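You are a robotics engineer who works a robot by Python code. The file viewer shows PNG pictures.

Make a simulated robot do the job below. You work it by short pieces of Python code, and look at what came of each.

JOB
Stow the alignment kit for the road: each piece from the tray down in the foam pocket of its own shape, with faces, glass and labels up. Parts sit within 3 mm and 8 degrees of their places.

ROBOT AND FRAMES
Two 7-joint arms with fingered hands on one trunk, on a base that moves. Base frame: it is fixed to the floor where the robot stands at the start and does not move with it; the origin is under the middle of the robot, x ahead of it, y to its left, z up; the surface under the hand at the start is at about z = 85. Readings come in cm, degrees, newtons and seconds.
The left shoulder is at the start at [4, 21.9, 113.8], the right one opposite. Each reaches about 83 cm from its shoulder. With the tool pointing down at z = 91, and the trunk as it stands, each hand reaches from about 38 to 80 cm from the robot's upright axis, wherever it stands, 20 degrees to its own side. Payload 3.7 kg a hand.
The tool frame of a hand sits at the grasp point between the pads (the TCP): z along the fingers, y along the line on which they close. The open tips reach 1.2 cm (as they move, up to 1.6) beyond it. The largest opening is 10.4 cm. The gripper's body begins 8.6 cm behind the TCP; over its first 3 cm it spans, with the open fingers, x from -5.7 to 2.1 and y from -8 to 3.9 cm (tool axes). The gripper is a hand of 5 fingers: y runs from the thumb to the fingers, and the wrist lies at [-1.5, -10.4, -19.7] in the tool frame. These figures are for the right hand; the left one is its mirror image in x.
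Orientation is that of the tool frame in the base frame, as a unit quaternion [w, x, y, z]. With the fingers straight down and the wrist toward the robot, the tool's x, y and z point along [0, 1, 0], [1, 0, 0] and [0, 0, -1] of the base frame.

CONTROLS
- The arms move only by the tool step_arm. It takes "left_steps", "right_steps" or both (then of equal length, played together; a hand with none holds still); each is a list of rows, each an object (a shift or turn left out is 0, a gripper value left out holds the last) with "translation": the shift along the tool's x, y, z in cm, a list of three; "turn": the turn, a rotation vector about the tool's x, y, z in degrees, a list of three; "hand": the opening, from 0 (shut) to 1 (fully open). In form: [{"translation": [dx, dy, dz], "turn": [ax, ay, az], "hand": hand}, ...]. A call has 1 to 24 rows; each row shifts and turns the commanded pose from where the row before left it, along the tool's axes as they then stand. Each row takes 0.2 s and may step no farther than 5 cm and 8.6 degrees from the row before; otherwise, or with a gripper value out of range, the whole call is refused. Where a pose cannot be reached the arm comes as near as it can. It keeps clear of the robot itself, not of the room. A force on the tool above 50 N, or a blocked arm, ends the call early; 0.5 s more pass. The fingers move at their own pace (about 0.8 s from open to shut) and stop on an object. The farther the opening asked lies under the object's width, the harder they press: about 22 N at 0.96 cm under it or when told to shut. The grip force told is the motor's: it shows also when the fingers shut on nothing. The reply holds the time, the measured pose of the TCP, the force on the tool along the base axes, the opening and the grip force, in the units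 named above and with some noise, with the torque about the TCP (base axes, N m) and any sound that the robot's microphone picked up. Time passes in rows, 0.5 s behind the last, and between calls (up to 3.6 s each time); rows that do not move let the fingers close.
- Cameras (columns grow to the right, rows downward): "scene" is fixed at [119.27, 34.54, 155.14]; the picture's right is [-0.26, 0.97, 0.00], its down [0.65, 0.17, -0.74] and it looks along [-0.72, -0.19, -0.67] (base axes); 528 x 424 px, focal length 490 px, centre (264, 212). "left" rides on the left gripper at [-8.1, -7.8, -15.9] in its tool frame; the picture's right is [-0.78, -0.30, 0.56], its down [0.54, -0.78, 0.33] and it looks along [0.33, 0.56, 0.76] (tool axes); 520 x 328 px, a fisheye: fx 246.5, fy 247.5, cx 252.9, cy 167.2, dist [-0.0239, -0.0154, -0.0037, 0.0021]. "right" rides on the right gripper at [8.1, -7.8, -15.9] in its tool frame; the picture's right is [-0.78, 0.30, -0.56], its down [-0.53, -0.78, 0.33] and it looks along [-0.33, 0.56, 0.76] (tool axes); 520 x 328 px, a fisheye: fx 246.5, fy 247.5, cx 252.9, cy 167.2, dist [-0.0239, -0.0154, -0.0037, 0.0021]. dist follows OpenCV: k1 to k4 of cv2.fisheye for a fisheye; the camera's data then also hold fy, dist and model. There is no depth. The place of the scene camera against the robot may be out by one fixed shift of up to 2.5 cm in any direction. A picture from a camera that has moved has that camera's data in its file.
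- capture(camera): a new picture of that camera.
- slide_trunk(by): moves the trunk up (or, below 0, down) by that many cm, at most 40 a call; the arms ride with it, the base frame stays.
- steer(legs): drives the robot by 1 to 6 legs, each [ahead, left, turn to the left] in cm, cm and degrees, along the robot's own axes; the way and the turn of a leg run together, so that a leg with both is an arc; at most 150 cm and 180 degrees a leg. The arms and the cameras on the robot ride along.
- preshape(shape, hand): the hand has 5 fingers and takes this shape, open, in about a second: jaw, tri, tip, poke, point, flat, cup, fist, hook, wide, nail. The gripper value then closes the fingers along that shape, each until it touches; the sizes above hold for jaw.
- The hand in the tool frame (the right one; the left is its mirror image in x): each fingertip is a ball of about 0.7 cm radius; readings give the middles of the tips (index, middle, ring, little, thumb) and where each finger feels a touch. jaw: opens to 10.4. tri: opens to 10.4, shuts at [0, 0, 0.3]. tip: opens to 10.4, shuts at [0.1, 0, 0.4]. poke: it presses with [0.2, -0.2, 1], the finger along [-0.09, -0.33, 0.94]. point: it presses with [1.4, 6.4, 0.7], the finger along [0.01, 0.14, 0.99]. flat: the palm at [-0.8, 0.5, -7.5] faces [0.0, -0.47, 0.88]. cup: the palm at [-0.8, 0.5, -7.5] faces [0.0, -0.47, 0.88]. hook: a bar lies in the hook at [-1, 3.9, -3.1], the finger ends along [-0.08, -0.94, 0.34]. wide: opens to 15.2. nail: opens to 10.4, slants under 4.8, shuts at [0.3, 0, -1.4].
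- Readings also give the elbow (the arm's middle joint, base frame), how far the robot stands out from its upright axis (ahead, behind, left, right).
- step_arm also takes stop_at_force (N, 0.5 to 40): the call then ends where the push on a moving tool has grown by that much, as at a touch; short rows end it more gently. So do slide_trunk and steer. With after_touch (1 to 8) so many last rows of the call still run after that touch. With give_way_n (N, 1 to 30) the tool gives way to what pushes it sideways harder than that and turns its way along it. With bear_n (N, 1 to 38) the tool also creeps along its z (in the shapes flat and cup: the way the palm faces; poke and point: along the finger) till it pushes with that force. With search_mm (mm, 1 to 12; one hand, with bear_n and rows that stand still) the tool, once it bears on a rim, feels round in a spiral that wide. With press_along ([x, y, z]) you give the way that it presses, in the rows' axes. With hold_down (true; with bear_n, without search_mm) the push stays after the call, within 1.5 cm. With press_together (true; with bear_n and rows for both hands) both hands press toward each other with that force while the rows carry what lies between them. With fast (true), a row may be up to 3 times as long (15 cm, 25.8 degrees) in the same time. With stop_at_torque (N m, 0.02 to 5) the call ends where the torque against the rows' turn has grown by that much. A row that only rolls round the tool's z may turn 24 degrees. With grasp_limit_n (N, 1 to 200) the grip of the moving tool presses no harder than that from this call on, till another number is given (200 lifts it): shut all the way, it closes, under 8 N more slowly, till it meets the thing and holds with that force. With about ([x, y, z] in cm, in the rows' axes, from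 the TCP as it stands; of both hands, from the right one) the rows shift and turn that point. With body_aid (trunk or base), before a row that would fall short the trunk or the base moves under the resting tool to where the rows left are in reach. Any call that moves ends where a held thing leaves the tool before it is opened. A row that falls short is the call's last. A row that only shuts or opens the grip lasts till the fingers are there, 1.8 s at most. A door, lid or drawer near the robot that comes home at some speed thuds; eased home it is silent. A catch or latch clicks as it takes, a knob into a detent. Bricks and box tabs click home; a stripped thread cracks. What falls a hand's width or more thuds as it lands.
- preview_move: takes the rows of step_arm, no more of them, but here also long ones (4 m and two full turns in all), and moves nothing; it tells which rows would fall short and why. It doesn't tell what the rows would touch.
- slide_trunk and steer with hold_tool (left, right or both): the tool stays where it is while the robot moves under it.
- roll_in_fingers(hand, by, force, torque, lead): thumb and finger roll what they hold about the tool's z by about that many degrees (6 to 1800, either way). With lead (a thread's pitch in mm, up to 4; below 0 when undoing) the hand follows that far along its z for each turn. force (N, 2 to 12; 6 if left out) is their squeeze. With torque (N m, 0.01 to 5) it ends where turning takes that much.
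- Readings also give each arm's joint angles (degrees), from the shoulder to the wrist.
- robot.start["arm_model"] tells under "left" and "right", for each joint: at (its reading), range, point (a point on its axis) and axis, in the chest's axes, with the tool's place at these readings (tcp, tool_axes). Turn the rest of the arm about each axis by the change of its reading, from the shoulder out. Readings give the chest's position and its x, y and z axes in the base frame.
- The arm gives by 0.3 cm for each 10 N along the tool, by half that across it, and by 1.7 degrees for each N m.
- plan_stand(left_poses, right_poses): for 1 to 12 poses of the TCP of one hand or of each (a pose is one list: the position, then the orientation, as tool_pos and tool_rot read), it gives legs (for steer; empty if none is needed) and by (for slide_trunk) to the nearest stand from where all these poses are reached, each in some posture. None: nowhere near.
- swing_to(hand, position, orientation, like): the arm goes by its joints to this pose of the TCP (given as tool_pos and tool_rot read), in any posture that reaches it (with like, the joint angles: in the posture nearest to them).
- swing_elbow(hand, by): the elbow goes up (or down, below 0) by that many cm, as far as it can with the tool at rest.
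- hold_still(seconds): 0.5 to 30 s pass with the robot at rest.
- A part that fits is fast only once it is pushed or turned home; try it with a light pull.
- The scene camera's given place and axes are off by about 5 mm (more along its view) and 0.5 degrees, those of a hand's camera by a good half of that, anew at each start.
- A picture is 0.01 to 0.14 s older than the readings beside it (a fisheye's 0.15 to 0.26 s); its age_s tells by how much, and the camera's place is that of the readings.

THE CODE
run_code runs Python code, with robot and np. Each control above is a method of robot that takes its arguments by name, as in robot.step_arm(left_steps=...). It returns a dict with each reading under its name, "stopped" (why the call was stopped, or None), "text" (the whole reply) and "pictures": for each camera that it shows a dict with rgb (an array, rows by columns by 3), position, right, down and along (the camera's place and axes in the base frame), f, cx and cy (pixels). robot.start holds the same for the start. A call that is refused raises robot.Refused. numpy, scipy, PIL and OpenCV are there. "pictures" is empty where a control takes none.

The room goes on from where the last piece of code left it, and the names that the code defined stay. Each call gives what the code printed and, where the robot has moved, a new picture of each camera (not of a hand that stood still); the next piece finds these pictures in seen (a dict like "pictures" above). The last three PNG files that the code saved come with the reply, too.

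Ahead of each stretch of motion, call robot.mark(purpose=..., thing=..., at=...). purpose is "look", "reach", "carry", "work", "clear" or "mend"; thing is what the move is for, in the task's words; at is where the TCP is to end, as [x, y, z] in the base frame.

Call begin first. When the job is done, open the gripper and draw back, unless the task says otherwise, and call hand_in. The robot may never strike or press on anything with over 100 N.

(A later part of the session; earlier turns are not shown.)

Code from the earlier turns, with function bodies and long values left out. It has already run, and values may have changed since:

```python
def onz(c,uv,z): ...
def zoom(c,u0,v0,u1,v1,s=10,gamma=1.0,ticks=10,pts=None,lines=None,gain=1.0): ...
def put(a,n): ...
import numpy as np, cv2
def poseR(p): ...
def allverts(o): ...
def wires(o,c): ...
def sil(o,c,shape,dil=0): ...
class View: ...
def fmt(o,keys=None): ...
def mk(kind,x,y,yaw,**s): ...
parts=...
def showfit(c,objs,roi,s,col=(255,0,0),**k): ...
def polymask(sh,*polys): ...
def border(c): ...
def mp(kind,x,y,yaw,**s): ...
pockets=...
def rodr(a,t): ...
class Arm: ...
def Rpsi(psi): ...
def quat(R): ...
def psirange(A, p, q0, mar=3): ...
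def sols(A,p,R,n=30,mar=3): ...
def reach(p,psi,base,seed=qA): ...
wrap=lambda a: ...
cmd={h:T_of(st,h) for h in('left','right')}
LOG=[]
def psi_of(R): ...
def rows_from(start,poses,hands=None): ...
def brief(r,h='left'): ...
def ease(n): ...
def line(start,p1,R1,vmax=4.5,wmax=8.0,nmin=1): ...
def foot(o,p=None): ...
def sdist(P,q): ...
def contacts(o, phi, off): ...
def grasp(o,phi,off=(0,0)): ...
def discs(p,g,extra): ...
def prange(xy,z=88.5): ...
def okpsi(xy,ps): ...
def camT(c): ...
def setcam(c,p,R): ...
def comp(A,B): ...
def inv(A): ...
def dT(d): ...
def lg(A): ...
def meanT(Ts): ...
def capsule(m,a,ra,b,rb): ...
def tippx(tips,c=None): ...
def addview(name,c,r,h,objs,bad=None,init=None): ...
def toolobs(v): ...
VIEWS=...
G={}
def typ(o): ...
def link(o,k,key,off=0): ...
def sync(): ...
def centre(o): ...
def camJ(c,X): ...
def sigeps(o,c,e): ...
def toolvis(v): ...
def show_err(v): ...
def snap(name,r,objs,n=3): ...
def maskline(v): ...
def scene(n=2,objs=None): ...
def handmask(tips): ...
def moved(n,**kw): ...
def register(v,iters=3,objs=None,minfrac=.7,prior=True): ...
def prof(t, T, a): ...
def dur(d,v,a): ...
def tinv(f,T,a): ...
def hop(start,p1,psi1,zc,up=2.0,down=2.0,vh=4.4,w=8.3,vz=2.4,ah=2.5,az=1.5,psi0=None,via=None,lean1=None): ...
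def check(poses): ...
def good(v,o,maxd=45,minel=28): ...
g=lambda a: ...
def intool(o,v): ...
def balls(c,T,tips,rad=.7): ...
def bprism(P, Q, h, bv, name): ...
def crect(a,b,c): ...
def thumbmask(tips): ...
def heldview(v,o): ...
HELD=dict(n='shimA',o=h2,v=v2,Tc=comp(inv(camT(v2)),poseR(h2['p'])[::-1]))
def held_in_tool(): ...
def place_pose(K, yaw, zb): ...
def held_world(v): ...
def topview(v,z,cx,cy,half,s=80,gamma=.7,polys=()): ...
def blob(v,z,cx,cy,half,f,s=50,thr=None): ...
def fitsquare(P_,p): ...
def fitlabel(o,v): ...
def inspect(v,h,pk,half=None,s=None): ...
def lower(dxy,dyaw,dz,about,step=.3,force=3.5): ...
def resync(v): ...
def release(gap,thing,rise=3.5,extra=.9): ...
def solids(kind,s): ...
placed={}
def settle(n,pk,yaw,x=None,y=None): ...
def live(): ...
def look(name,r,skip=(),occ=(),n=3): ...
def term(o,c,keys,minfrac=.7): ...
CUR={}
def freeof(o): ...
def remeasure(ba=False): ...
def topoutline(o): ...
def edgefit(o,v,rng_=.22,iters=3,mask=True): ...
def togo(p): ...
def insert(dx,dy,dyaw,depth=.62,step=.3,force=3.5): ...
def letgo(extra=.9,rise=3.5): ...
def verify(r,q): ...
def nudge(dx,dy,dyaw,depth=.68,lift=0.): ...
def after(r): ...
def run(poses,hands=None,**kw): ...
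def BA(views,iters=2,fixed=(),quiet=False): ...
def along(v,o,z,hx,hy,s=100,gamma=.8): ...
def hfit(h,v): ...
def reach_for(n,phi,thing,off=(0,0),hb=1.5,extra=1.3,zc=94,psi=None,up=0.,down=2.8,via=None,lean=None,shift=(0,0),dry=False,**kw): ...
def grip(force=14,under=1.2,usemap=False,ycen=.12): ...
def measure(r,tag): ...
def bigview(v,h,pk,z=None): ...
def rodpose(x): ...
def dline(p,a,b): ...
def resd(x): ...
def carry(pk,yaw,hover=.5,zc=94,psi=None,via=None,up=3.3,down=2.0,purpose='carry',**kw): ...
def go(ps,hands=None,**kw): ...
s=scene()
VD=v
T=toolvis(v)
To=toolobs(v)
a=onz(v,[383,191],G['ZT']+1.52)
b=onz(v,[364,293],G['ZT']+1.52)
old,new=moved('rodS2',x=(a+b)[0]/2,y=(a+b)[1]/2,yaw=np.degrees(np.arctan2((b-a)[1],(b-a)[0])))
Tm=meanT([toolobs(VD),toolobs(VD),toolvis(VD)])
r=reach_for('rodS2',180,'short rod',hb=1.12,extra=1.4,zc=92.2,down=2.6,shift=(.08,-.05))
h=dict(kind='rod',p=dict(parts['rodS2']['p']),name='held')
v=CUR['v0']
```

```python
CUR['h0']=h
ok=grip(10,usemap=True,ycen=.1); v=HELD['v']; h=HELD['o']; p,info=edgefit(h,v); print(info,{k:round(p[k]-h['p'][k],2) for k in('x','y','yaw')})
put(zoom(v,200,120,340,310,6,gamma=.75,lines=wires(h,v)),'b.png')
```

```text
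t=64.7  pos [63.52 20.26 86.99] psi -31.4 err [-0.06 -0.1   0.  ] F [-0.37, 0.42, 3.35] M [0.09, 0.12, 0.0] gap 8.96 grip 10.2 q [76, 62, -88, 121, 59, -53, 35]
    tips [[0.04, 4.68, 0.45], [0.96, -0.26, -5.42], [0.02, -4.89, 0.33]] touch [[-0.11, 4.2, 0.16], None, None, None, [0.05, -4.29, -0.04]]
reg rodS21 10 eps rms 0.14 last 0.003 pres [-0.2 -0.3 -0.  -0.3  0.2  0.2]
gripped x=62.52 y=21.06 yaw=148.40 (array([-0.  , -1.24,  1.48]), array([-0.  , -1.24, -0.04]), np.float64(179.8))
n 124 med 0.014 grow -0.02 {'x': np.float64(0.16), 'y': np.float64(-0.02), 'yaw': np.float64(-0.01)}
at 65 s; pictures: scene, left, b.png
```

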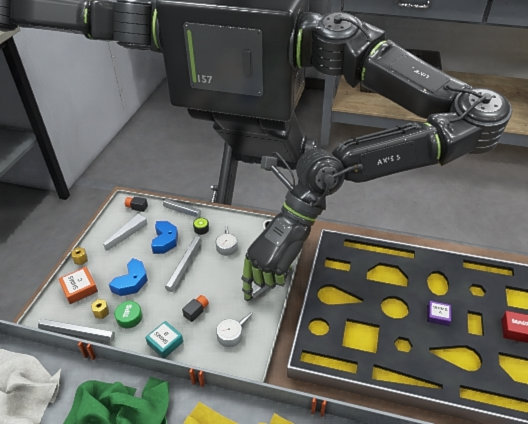

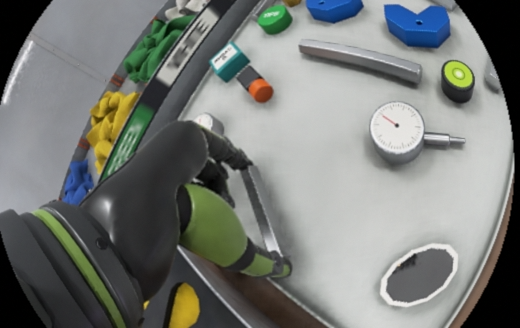

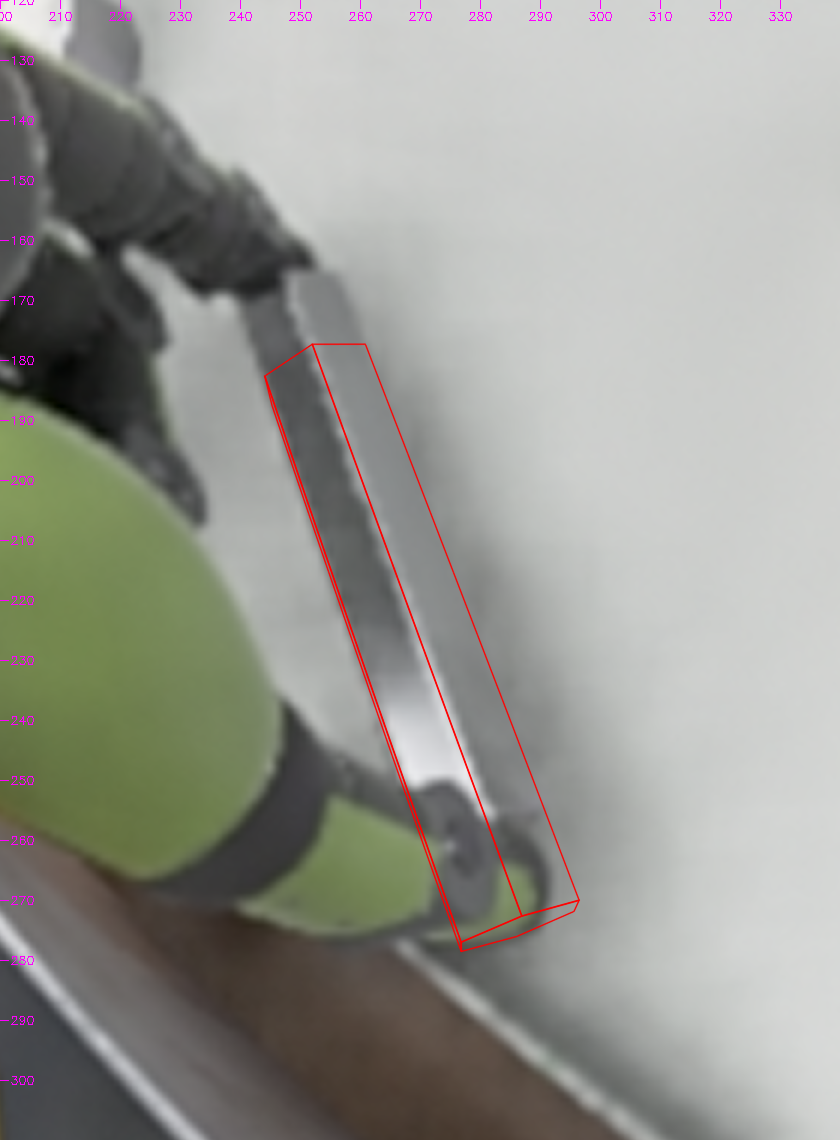

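```python
h=HELD['o']; v1=HELD['v']; T=toolvis(v1); h['p'].update(parts['rodS2']['p']); h['p']['x']+=.17; h['p']['y']-=.06
p,info=edgefit(h,v1); h['p'].update(p); print(info,intool(h,v1)); HELD['Tc']=comp(inv(camT(v1)),poseR(h['p'])[::-1])
p0,R0_=cmd['left']; robot.mark(purpose='carry',thing='short rod',at=[77.46,33.7,89.1])
r=run([(p0+[0,0,z],R0_) for z in(.4,.9,1.1,1.1,1.1,1.1,1.1,1.1)])
v=look('lift',r,skip=[parts['rodS2']]); register(v,4); hh=held_world(v)
put(np.hstack([zoom(v1,225,145,305,290,8,gamma=.75,lines=wires(h,v1)),zoom(v,225,145,305,290,8,gamma=.75,lines=wires(hh,v))]),'a.png')
```

```text
n 144 med 0.015 grow -0.03 (array([ 0.06, -0.03,  1.47]), array([ 0.06, -0.04, -0.05]), np.float64(180.0))
t=66.4  pos [63.57 20.41 88.04] psi -31.3 err [-0.01  0.05 -0.05] F [0.08, 0.06, -1.23] M [0.0, -0.01, 0.02] gap 9.25 grip 10.1 q [77, 63, -87, 122, 60, -54, 35]
    tips [[0.02, 4.75, 0.64], [0.88, -0.26, -5.93], [0.02, -4.89, 0.33]] touch [[-0.11, 4.08, -0.04], None, None, None, [-0.03, -4.4, 0.09]]
reg lift 10 eps rms 0.12 last 0.006 pres [-0.2  0.2 -0.4 -0.3 -0.4  0.2]
at 66 s; pictures: scene, left, a.png
```

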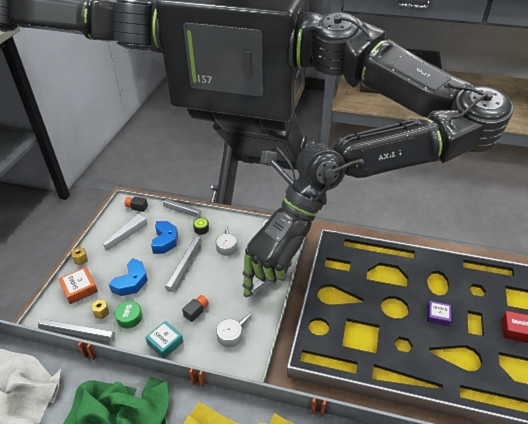

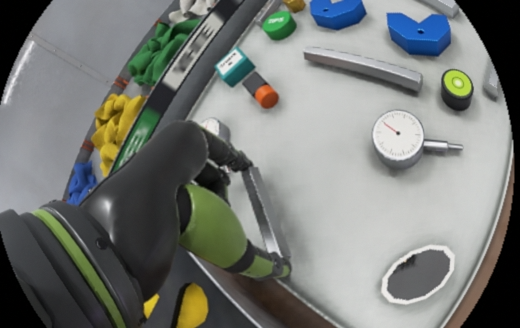

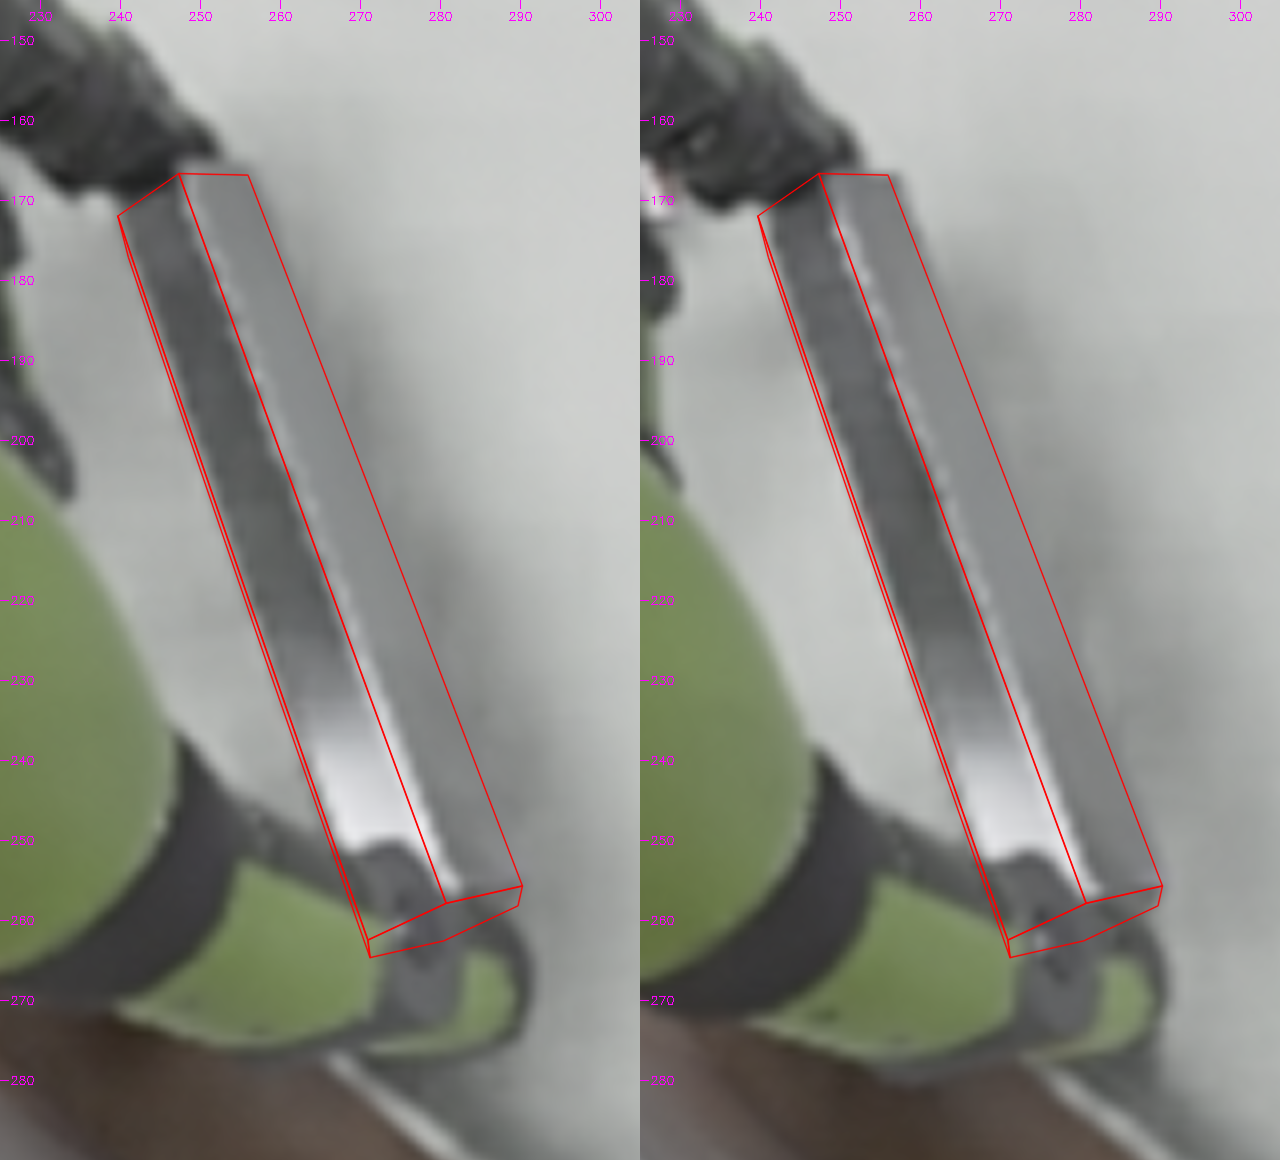

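```python
VL=v
r=carry('rodS_f',G['foamyaw']+270,hover=.6,zc=91.2,up=2.2,down=.7,psi=90,vz=1.8)
if not r['stopped']:
    v=CUR['v2']; put(np.hstack([zoom(VL,225,145,305,290,8,gamma=.75,lines=wires(held_world(VL),VL)),zoom(v,225,145,315,290,8,gamma=.75,lines=wires(held_world(v),v)+[(w,(0,255,0)) for w in wires(pockets['rodS_f'],v)])]),'b.png')
```

```text
carry to [77.52 33.75 89.96] psi 90.4 rows 23
t=71.1  pos [77.37 33.7  89.98] psi 90.5 err [-0.11 -0.03  0.02] F [-0.02, -0.2, -2.01] M [0.0, -0.05, -0.01] gap 8.76 grip 10.4 q [81, 31, -81, 66, 50, -111, 119]
    tips [[-0.11, 4.65, 0.48], [0.88, -0.26, -5.93], [-0.01, -4.94, 0.29]] touch [[-0.08, 4.14, 0.09], None, None, None, [-0.01, -4.31, 0.18]]
reg rodS22 3 eps rms 0.06 last 0.001 pres [-1.5 -1.   0.5  0.3  0.4  1.2]
vis-cmd [ 0.15 -0.16 -0.02] [-0.11 -0.05 -0.08]  read-vis [-0.12  0.08  0.04] [ 0.03 -0.04  0.12]
to go: as gripped dx -0.12 dy 0.19 dyaw 0.1 | fit dx -0.28 dy 0.14 dyaw 0.1 | edges dx -0.23 dy 0.33 dyaw 0.3 n 160 med 0.011 grow 0.04 | above foam 0.58
at 71 s; pictures: scene, left, c.png, a.png, b.png
```

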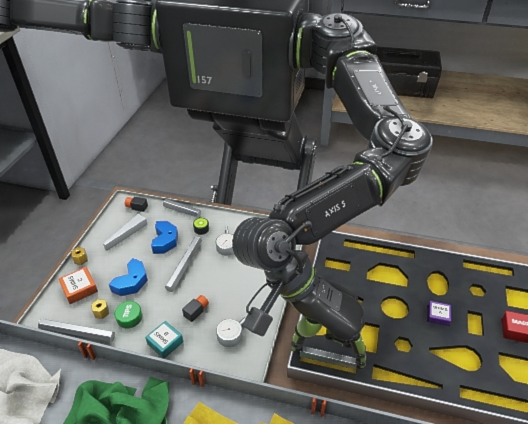

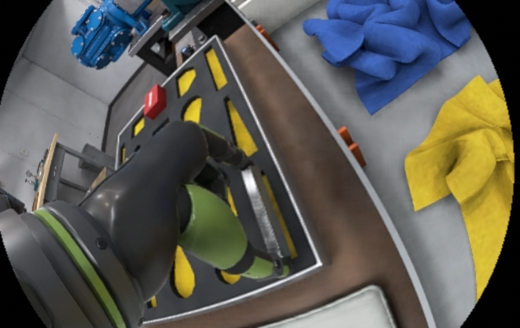

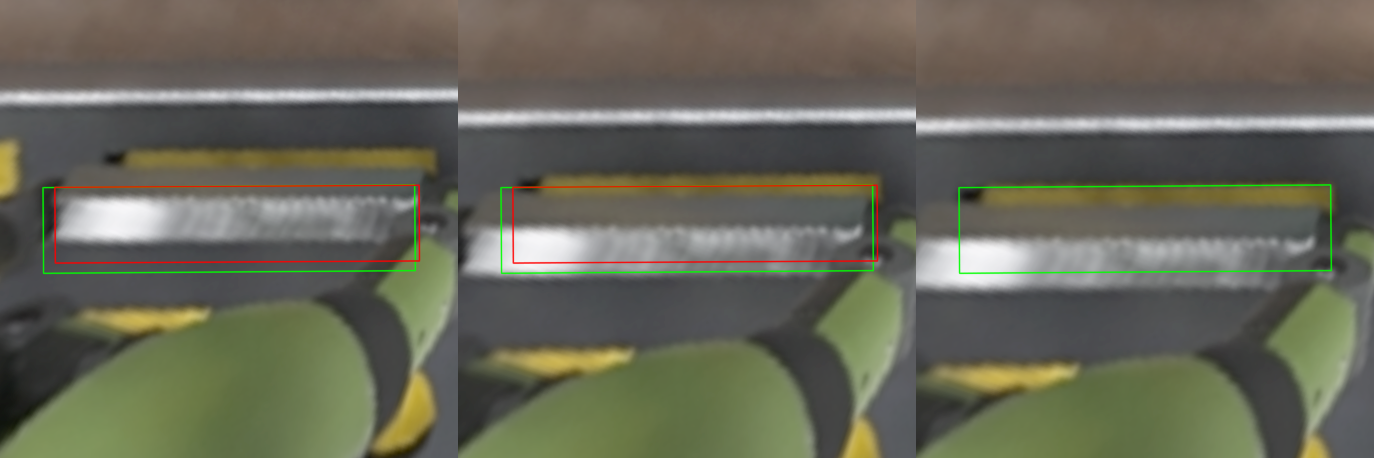

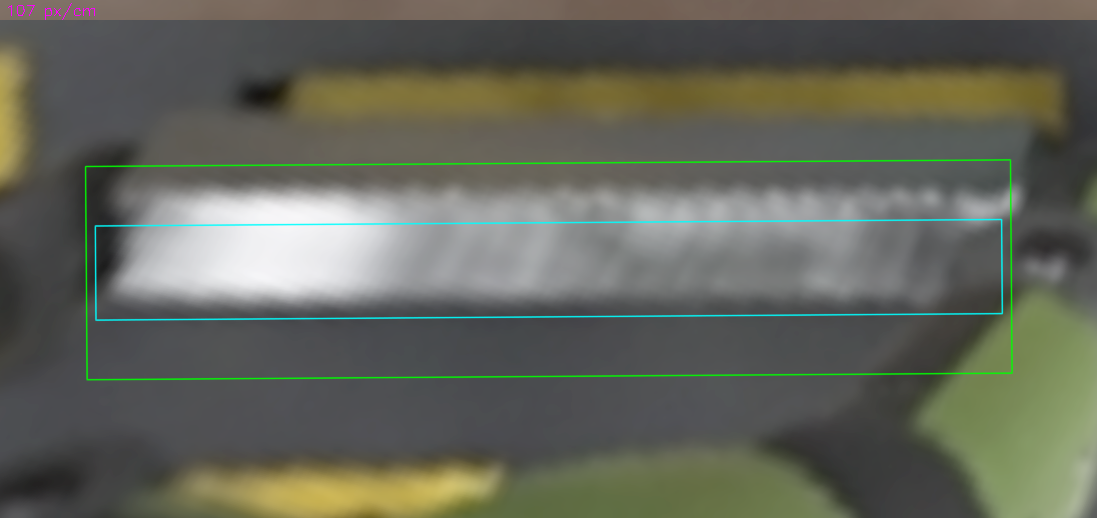

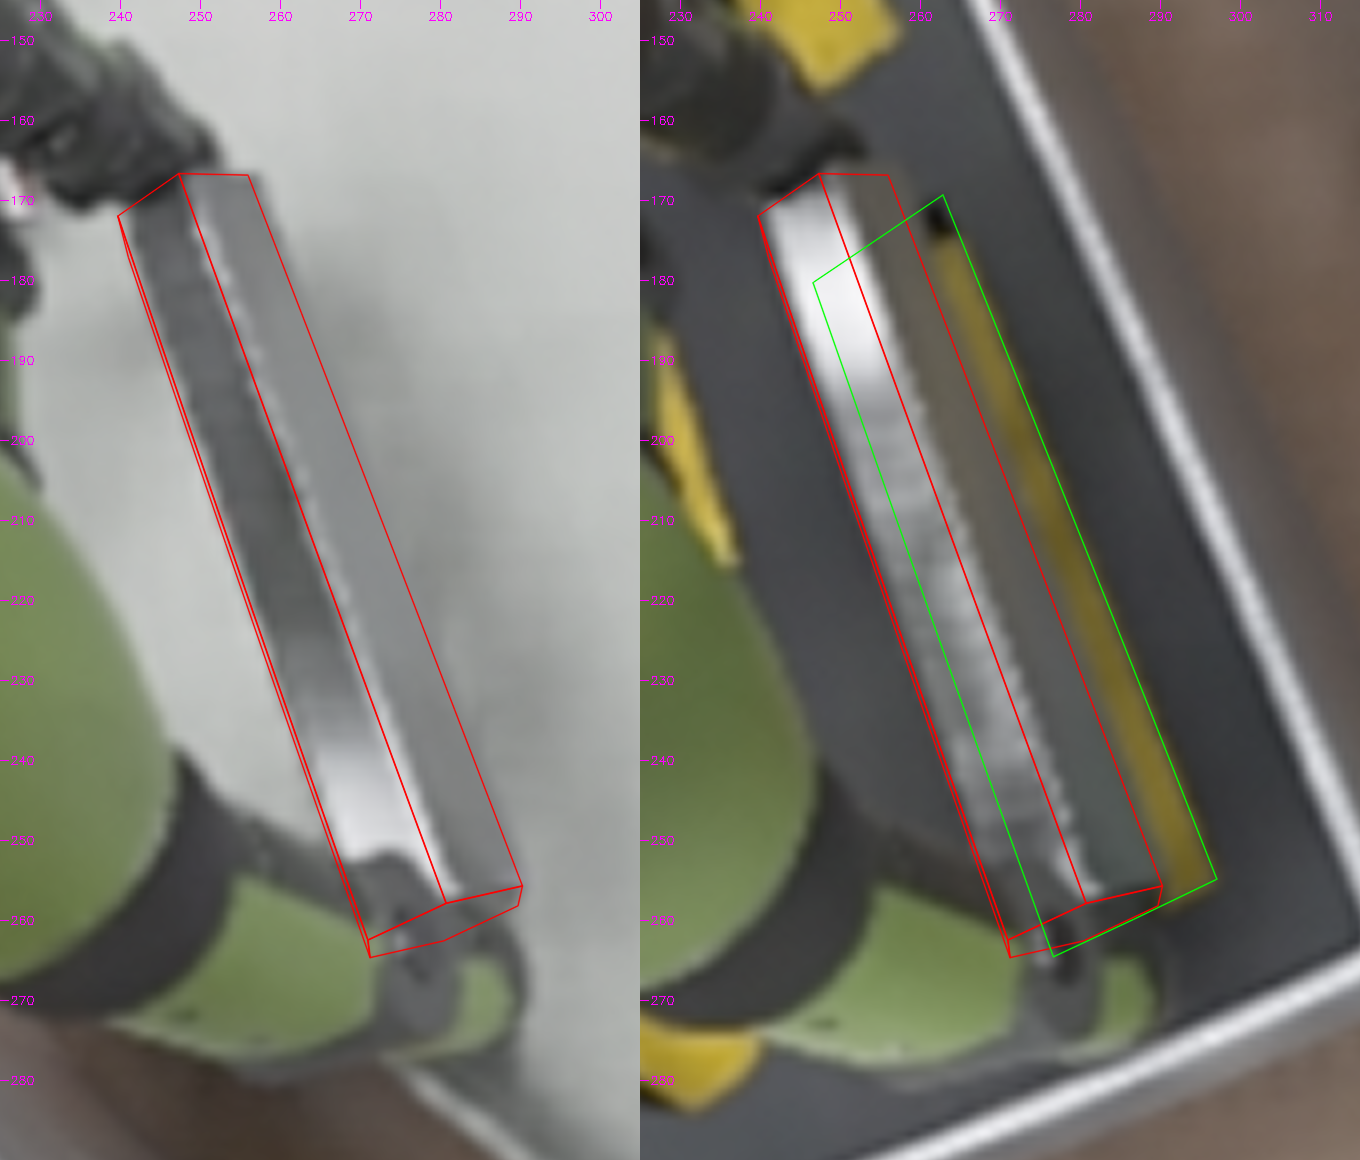

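```python
s=scene(3); v=CUR['v2']; h=CUR['h2']; pk=pockets['rodS_f']
ims=[]
for dz in(0,-.15):
    ims+=[bigview(k,h,pk,z=h['p']['z']+1.52+dz)[100:420] for k in(v,s)]
put(np.vstack(ims),'a.png')
put(zoom(s,290,335,370,385,14,gamma=.8,lines=wires(h,s)+[(w,(0,255,0)) for w in wires(pk,s)]),'b.png'); print(v['used'])
```

```text
['pk_dial_n', 'pk_dial_f', 'pk_wedge']
at 71 s; pictures: a.png, b.png
```

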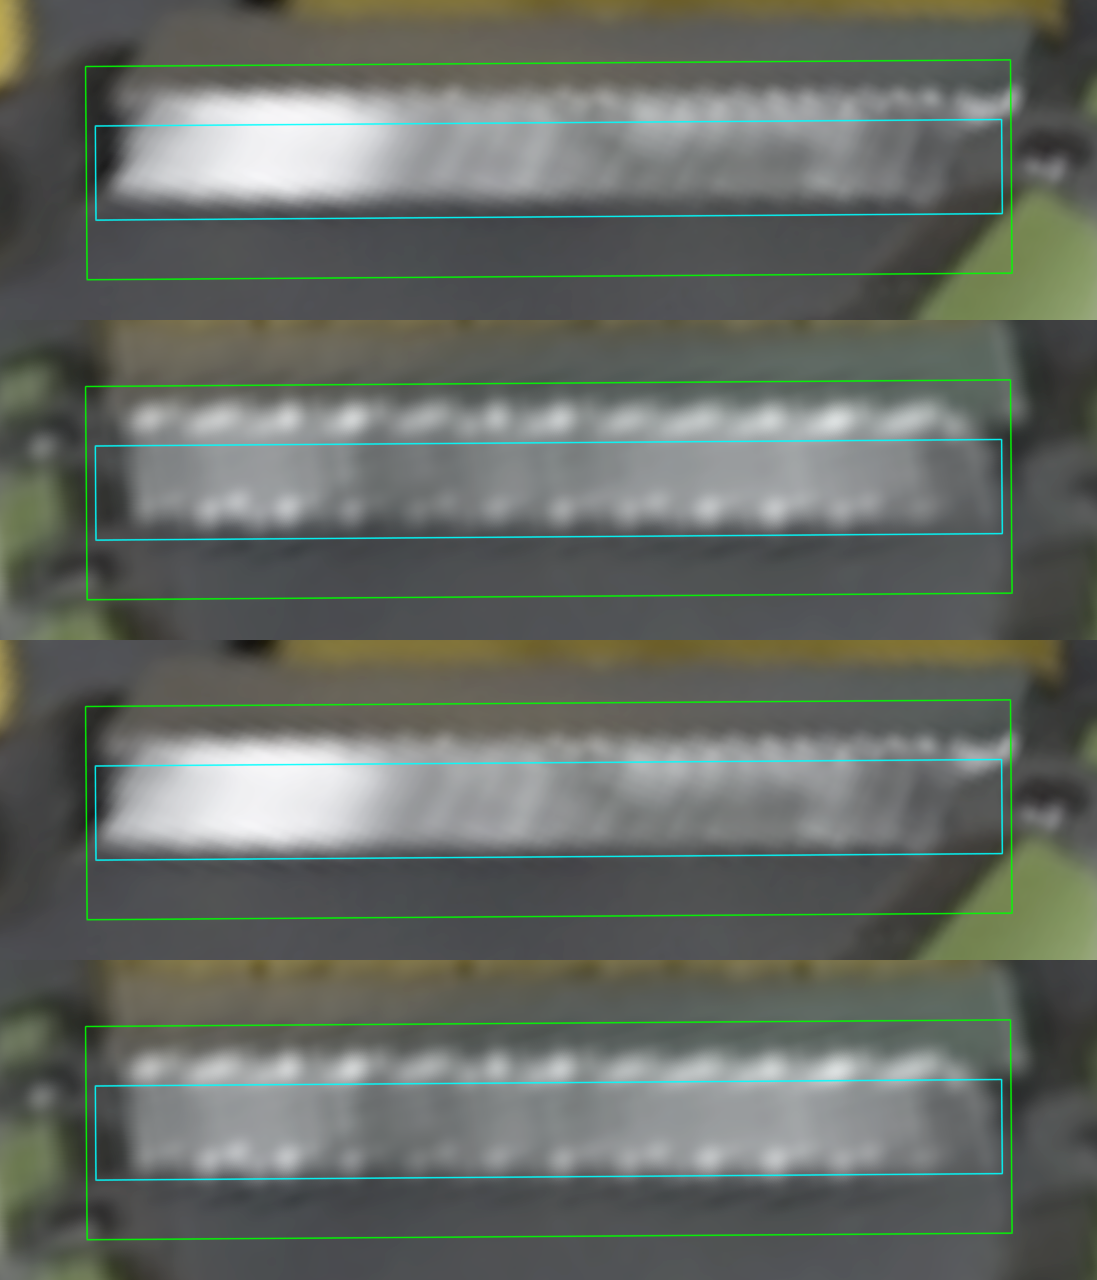

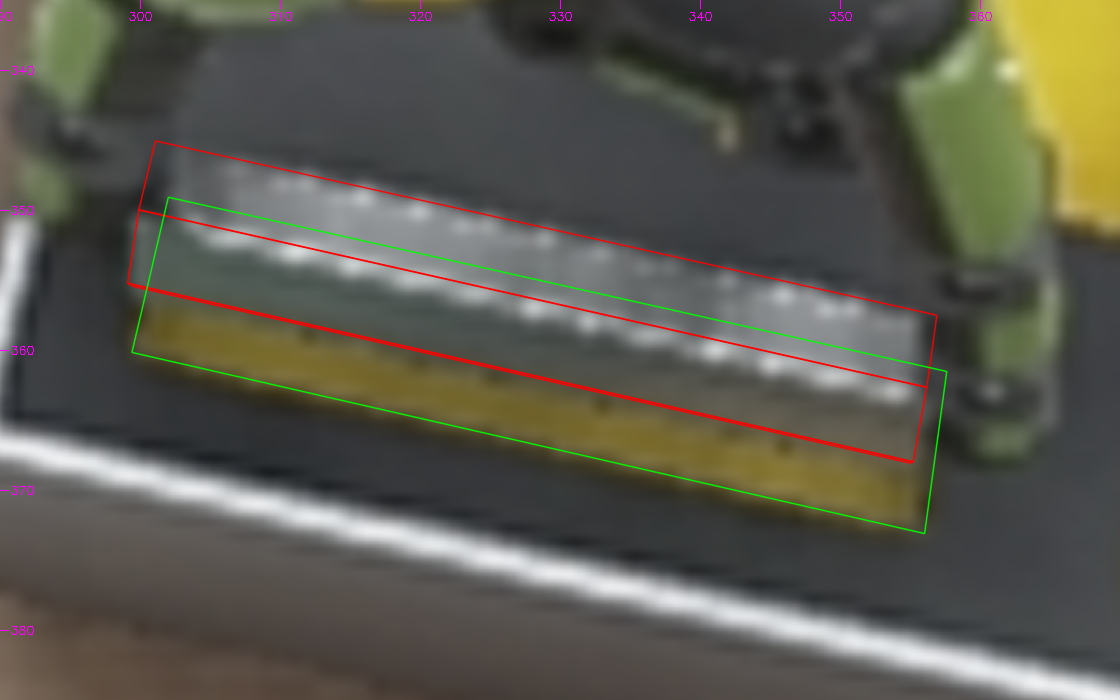

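```python
r=insert(-.18,.16,.2,depth=.33,step=.2,force=3)
s=scene(3); v=CUR['v3']; h=held_world(v)
put(np.vstack([bigview(k,h,pk)[60:460] for k in(v,s)]),'a.png')
put(zoom(s,290,335,370,385,14,gamma=.8,lines=[(w,(0,255,0)) for w in wires(pk,s)]),'b.png')
```

```text
t=72.8  pos [77.24 33.81 89.03] psi 90.8 err [-0.06 -0.08 -0.02] F [0.3, -0.3, -0.4] M [0.09, 0.01, -0.04] gap 8.76 grip 10.2 q [80, 31, -81, 66, 49, -110, 120]
    tips [[-0.11, 4.65, 0.48], [0.88, -0.26, -5.93], [-0.01, -4.94, 0.29]] touch [[-0.15, 4.24, 0.28], None, None, None, [0.02, -4.41, 0.07]]
reg rodS23 2 eps rms 0.10 last 0.002 pres [-1.8  0.  -0.1 -0.6  0.4  1. ]
vis-cmd [ 0.18 -0.11 -0.02] [0.07 0.01 0.16]  read-vis [-0.14 -0.01 -0.01] [-0.06 -0.04  0.1 ]
depth in pocket 0.33 | edges: dx -0.07 dy 0.11 dyaw -0.2 n 159 med 0.011 grow 0.05
at 73 s; pictures: scene, left, c.png, a.png, b.png
```

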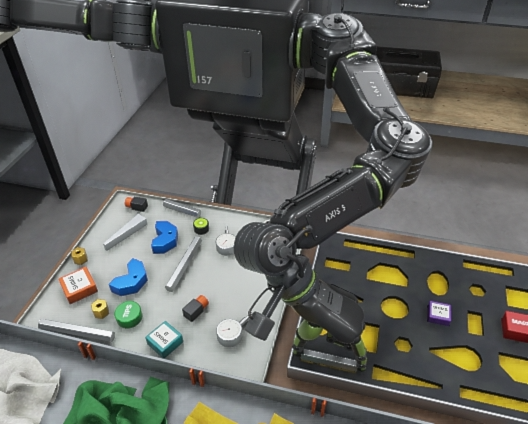

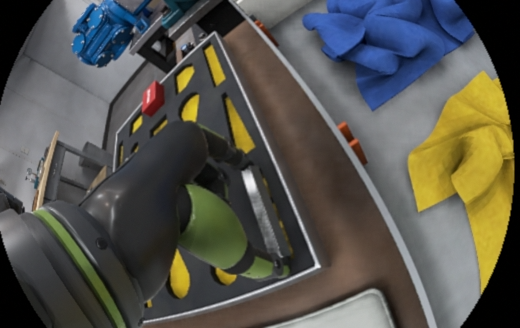

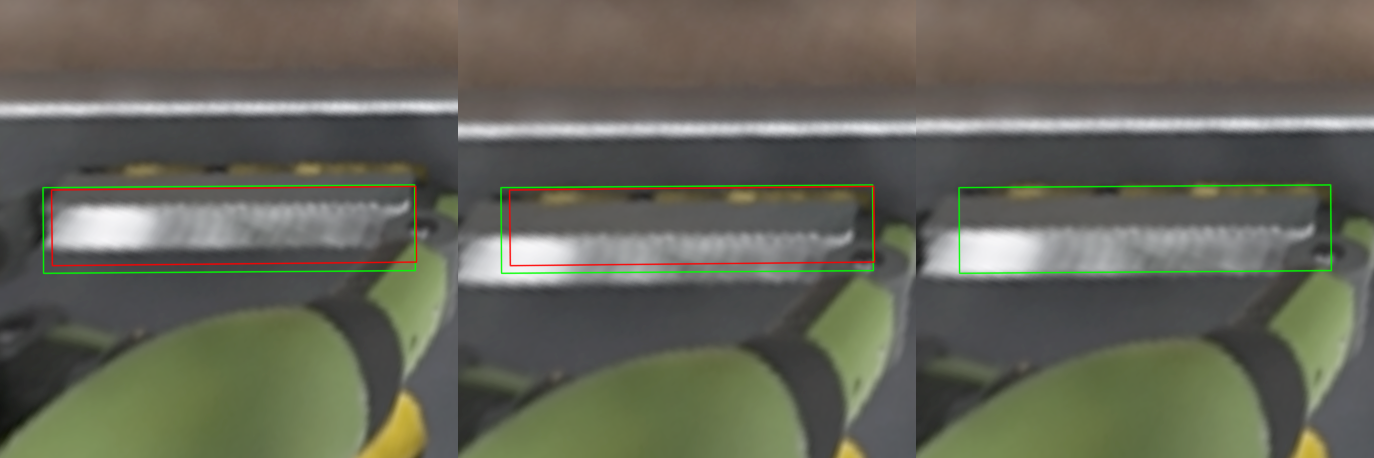

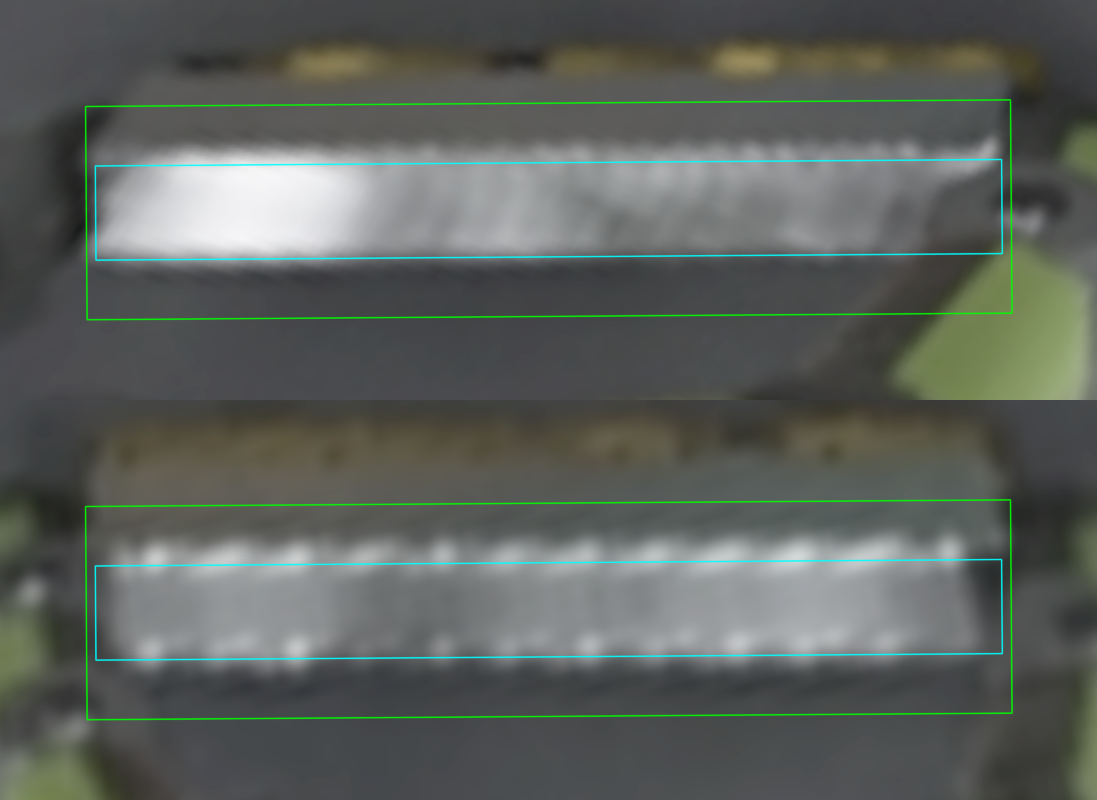

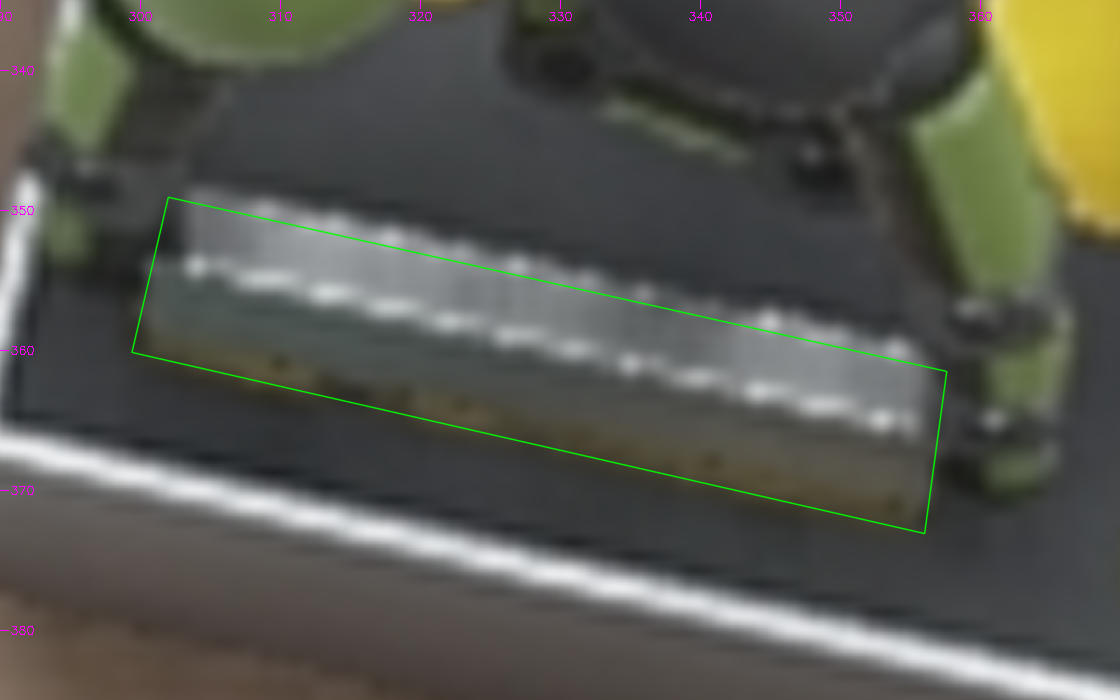

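```python
CUR['gap']=8.7; r=letgo(extra=1.0,rise=3.2); s=scene(3); q=placed['rodS2']
q['p'].update(x=pk['p']['x'],y=pk['p']['y'],yaw=CUR['yaw'])
put(np.vstack([bigview(k,q,pk)[60:460] for k in(CUR['v4'],s)]),'a.png')
```

```text
t=75.8  pos [77.28 33.82 92.19] psi 90.8 err [-0.02 -0.07 -0.06] F [0.1, 0.2, -0.8] M [-0.01, 0.01, -0.05] gap 9.65 grip 0.0 q [84, 31, -83, 67, 52, -112, 119]
reg in_rodS24 3 eps rms 0.01 last 0.001 pres [-0.5 -0.3  0.3  0.3  0.   0.4]
after release: dx -0.08 dy -0.02 dyaw -0.1 n 176 med 0.014 grow 0.05
at 76 s; pictures: scene, left, b.png, a.png
```

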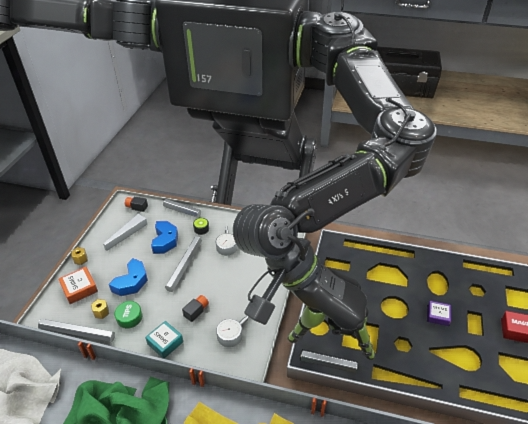

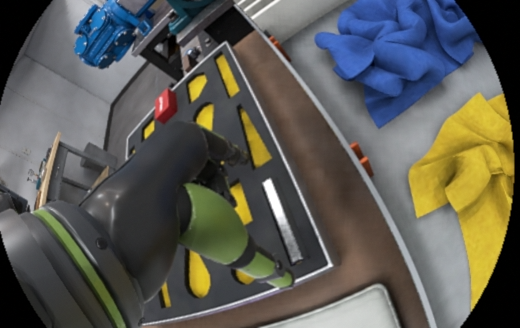

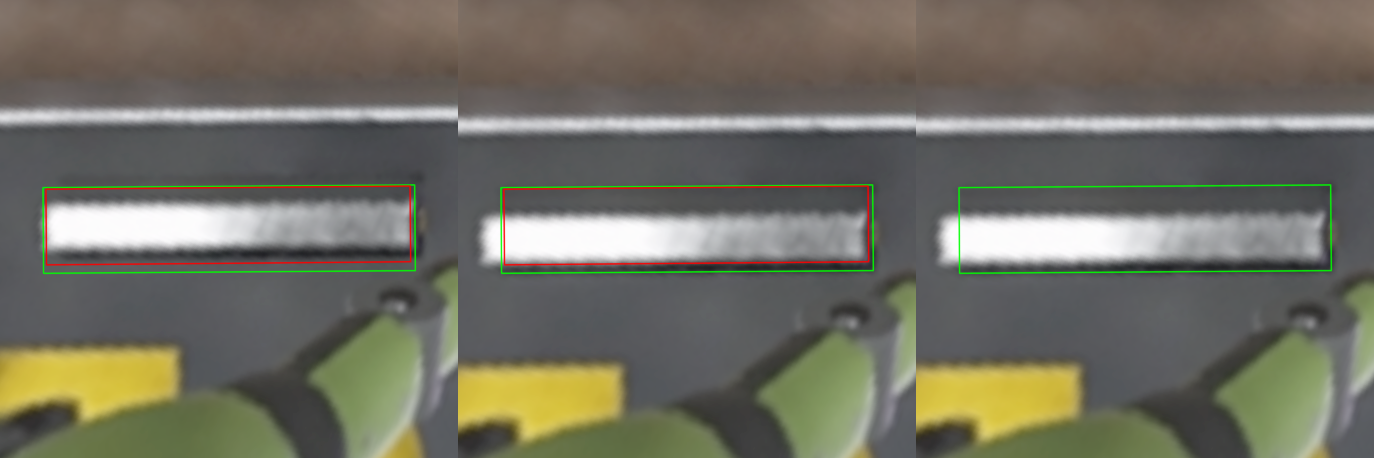

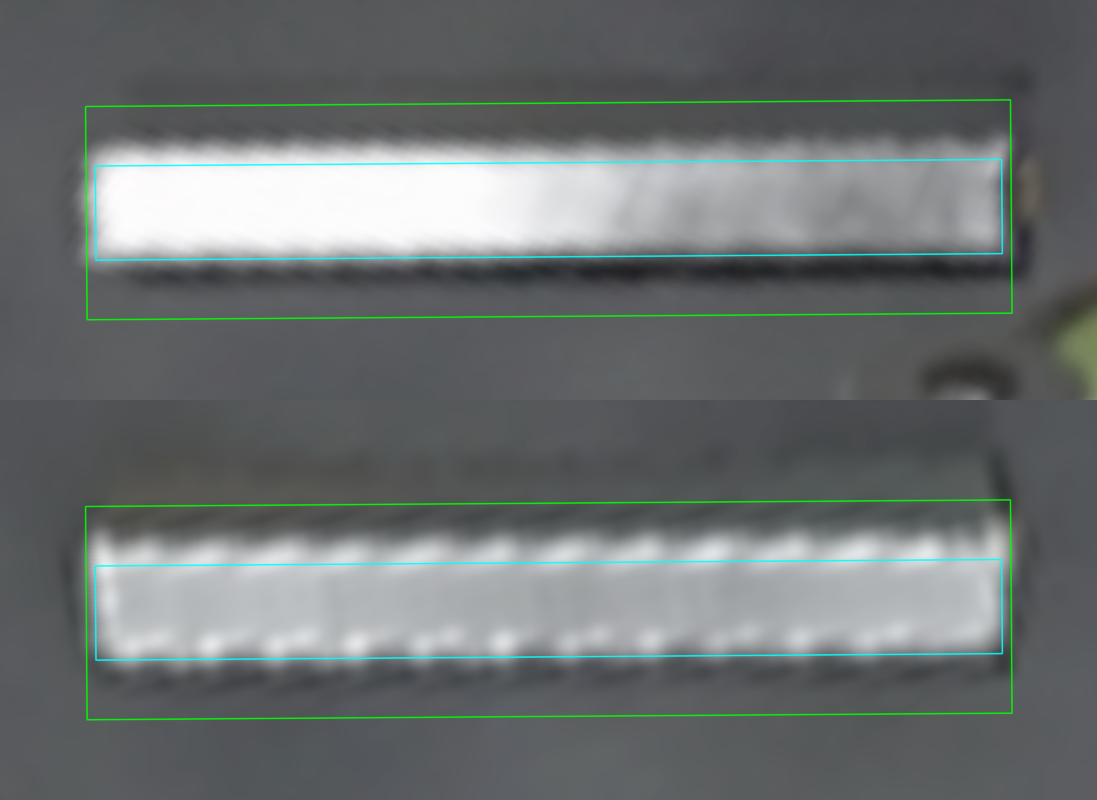

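```python
SHAPE='tip'
def fingers(): return ((-.86,1),(.86,1),(0,-1)) if SHAPE=='tri' else ((0,1),(0,1),(0,-1))
def contacts(o,phi,off):
    P=foot(o,{**o['p'],'x':0,'y':0,'yaw':0,'rx':0,'ry':0}); u=np.array([np.cos(np.radians(phi)),np.sin(np.radians(phi))]); v=np.array([-u[1],u[0]]); out=[]
    for sx,sg in fingers():
        s=8.
        while s>-3 and sdist(P,np.array(off)+v*sx+u*s*sg)>.7: s-=.02
        out.append(s)
    return out,u,v
def discs(p,g,extra,far=1.0):
    R,t=poseR(p); c=(R@np.r_[g['cen'],0]+t)[:2]; a=np.radians(p['yaw']+g['phi']); u=np.array([np.cos(a),np.sin(a)]); v=np.array([-u[1],u[0]]); s=g['w']/2+.7+extra/2
    far=far*np.interp(g['w'],[2,9],[1,.1])
    return c,[(c+v*sx+u*sg*(s+e+(.1 if sg<0 else 0)),.68 if sg>0 else .9) for sx,sg in fingers() for e in(0,far)]
def grip(force=14,under=1.2,usemap=False,ycen=.05):
    n=CUR['n']; o=parts[n]; w=CUR['g']['w']
    r=run([cmd['left']],[max(0,(w-under)/10.2)],grasp_limit_n=force)
    v=look(n+'1',r,skip=[o],occ=[o]); register(v,4); CUR['v1']=v; CUR['gap']=r['left_finger_gap']
    h=dict(kind=o['kind'],p=dict(o['p'] if usemap else CUR['h0']['p']),name='held')
    T=toolvis(v); R,t=poseR(h['p']); c=T[1].T@(t+R@np.r_[CUR['g']['cen'],0]-T[0]); tp=np.array(r['left_fingertips']); yc=((tp[0,1] if SHAPE=='tip' else (tp[0,1]+tp[1,1])/2)+tp[4,1])/2+ycen
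    d=T[1][:,1]*(yc-c[1]); h['p']['x']+=d[0]; h['p']['y']+=d[1]
    if not usemap: hfit(h,v)
    print('gripped',fmt(h,('x','y','yaw')),intool(h,v)); HELD.update(n=n,o=h,v=v,Tc=comp(inv(camT(v)),poseR(h['p'])[::-1]))
    pe,info=edgefit(h,v); print('   edges say',{k:float(round(pe[k]-h['p'][k],2)) for k in('x','y','yaw')},info)
    put(zoom(v,190,130,350,290,5,gamma=.7,lines=wires(h,v)),'b.png')
    ok=r['left_gripper_force']>force*.6 and abs(r['left_finger_gap']-w)<.7
    if not ok: print('GRIP?')
    return ok
OFF=np.array([.1,-.03,-.02])
for n in('nut1','nut2'): print(fmt(parts[n]))
r=reach_for('nut2',-30,'brass nut',hb=1.55,extra=1.1,zc=93)
```

```text
x=66.79 y=-15.83 z=85.51 yaw=34.89 a=2.37 l=0.87 h=2.12
x=76.83 y=-5.86 z=85.51 yaw=34.29 a=2.37 l=0.87 h=2.12
nut2 w 2.36 psi 4.3 [76.83 -5.86 87.42] clear [(-0.5, 'rodL2'), (0.0, 'V2')] rows 16
t=79.3  pos [76.92 -5.75 87.54] psi 4.5 err [0.19 0.08 0.1 ] F [-0.06, -0.16, -0.02] M [0.02, 0.0, 0.02] gap 3.54 grip 0.1 q [84, 0, -94, 70, 49, -76, 81]
reg nut20 3 eps rms 0.32 last 0.018 pres [-0.8 -1.4  0.4 -0.1 -0.   0.4]
vis-cmd [ 0.09  0.01 -0.03] [ 0.02 -0.24  0.12]  read-vis [0.12 0.08 0.03] [-0.01  0.01  0.05]
map x=76.83 y=-5.86 yaw=34.29 | seen x=76.87 y=-5.86 yaw=37.25 (array([-0.04,  0.04,  1.9 ]), array([-0.04,  0.04, -0.21]), np.float64(32.8))
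at 79 s; pictures: scene, left, a.png
```

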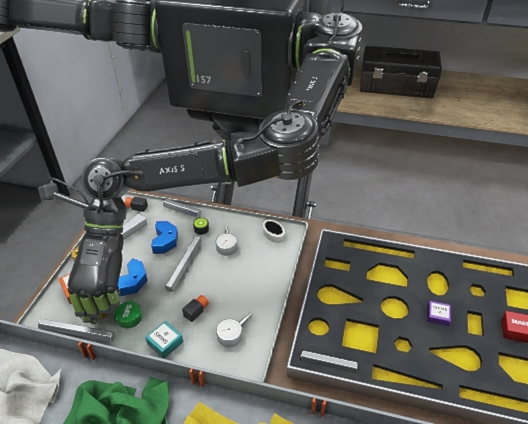

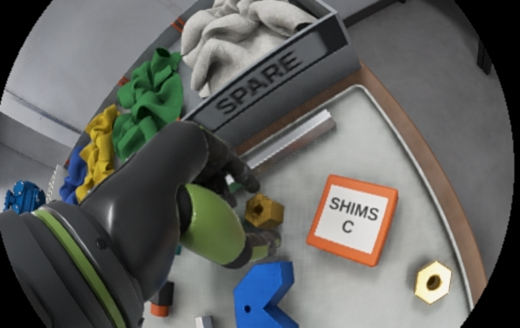

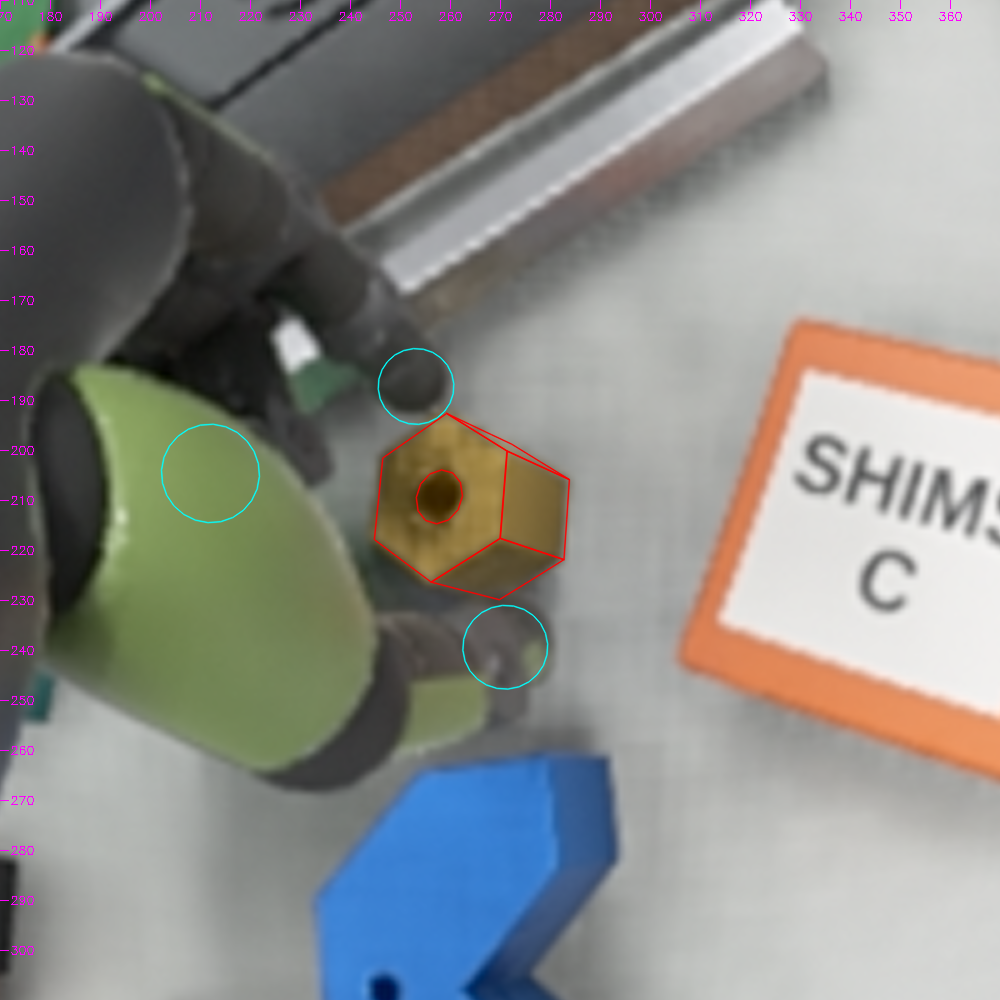

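```python
VIEWS.append(CUR['v0'])
if grip(9): r=carry('nut_f',G['foamyaw']+30,zc=93.3)
```

```text
t=80.4  pos [76.9  -5.77 87.5 ] psi 4.5 err [0.17 0.06 0.06] F [-0.28, 0.04, 0.14] M [-0.01, 0.0, -0.01] gap 2.31 grip 9.2 q [84, 0, -94, 70, 49, -76, 81]
    tips [[-0.11, 1.71, 0.36], [0.75, -0.32, -5.16], [0.02, -1.66, 0.25]] touch [[-0.1, 1.21, 0.31], None, None, None, [-0.02, -1.2, 0.35]]
reg nut21 3 eps rms 0.30 last 0.006 pres [ 0.1 -0.5  0.6 -0.2  0.2  0.3]
gripped x=77.01 y=-5.90 yaw=35.03 (array([-0.16,  0.12,  1.85]), array([-0.16,  0.13, -0.27]), np.float64(30.6))
   edges say {'x': 0.04, 'y': 0.0, 'yaw': -0.64} n 54 med 0.015 grow 0.03
carry to [71.37 44.67 90.23] psi -0.2 rows 21
t=85.6  pos [71.24 44.62 90.21] psi -0.3 err [-0.03 -0.08 -0.04] F [0.08, 0.12, -1.1] M [0.0, 0.0, -0.01] gap 2.25 grip 8.7 q [83, 75, -89, 95, 73, -50, 25]
    tips [[-0.11, 1.71, 0.36], [0.81, -0.16, -5.84], [-0.17, -1.7, 0.39]] touch [[-0.11, 1.29, 0.41], None, None, None, [-0.11, -1.2, 0.32]]
reg nut22 8 eps rms 0.22 last 0.03 pres [ 0.3  1.6  0.1 -0.4 -0.3 -4.3]
vis-cmd [ 0.16  0.05 -0.03] [-0.07 -0.14  0.33]  read-vis [-0.13 -0.03  0.02] [ 0.03  0.07 -0.46]
to go: as gripped dx -0.06 dy -0.08 dyaw -0.3 | fit dx -0.04 dy 0.03 dyaw -1.7 | edges dx -0.11 dy -0.05 dyaw -0.8 n 63 med 0.014 grow -0.01 | above foam 0.49
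at 86 s; pictures: scene, left, b.png, c.png, a.png
```

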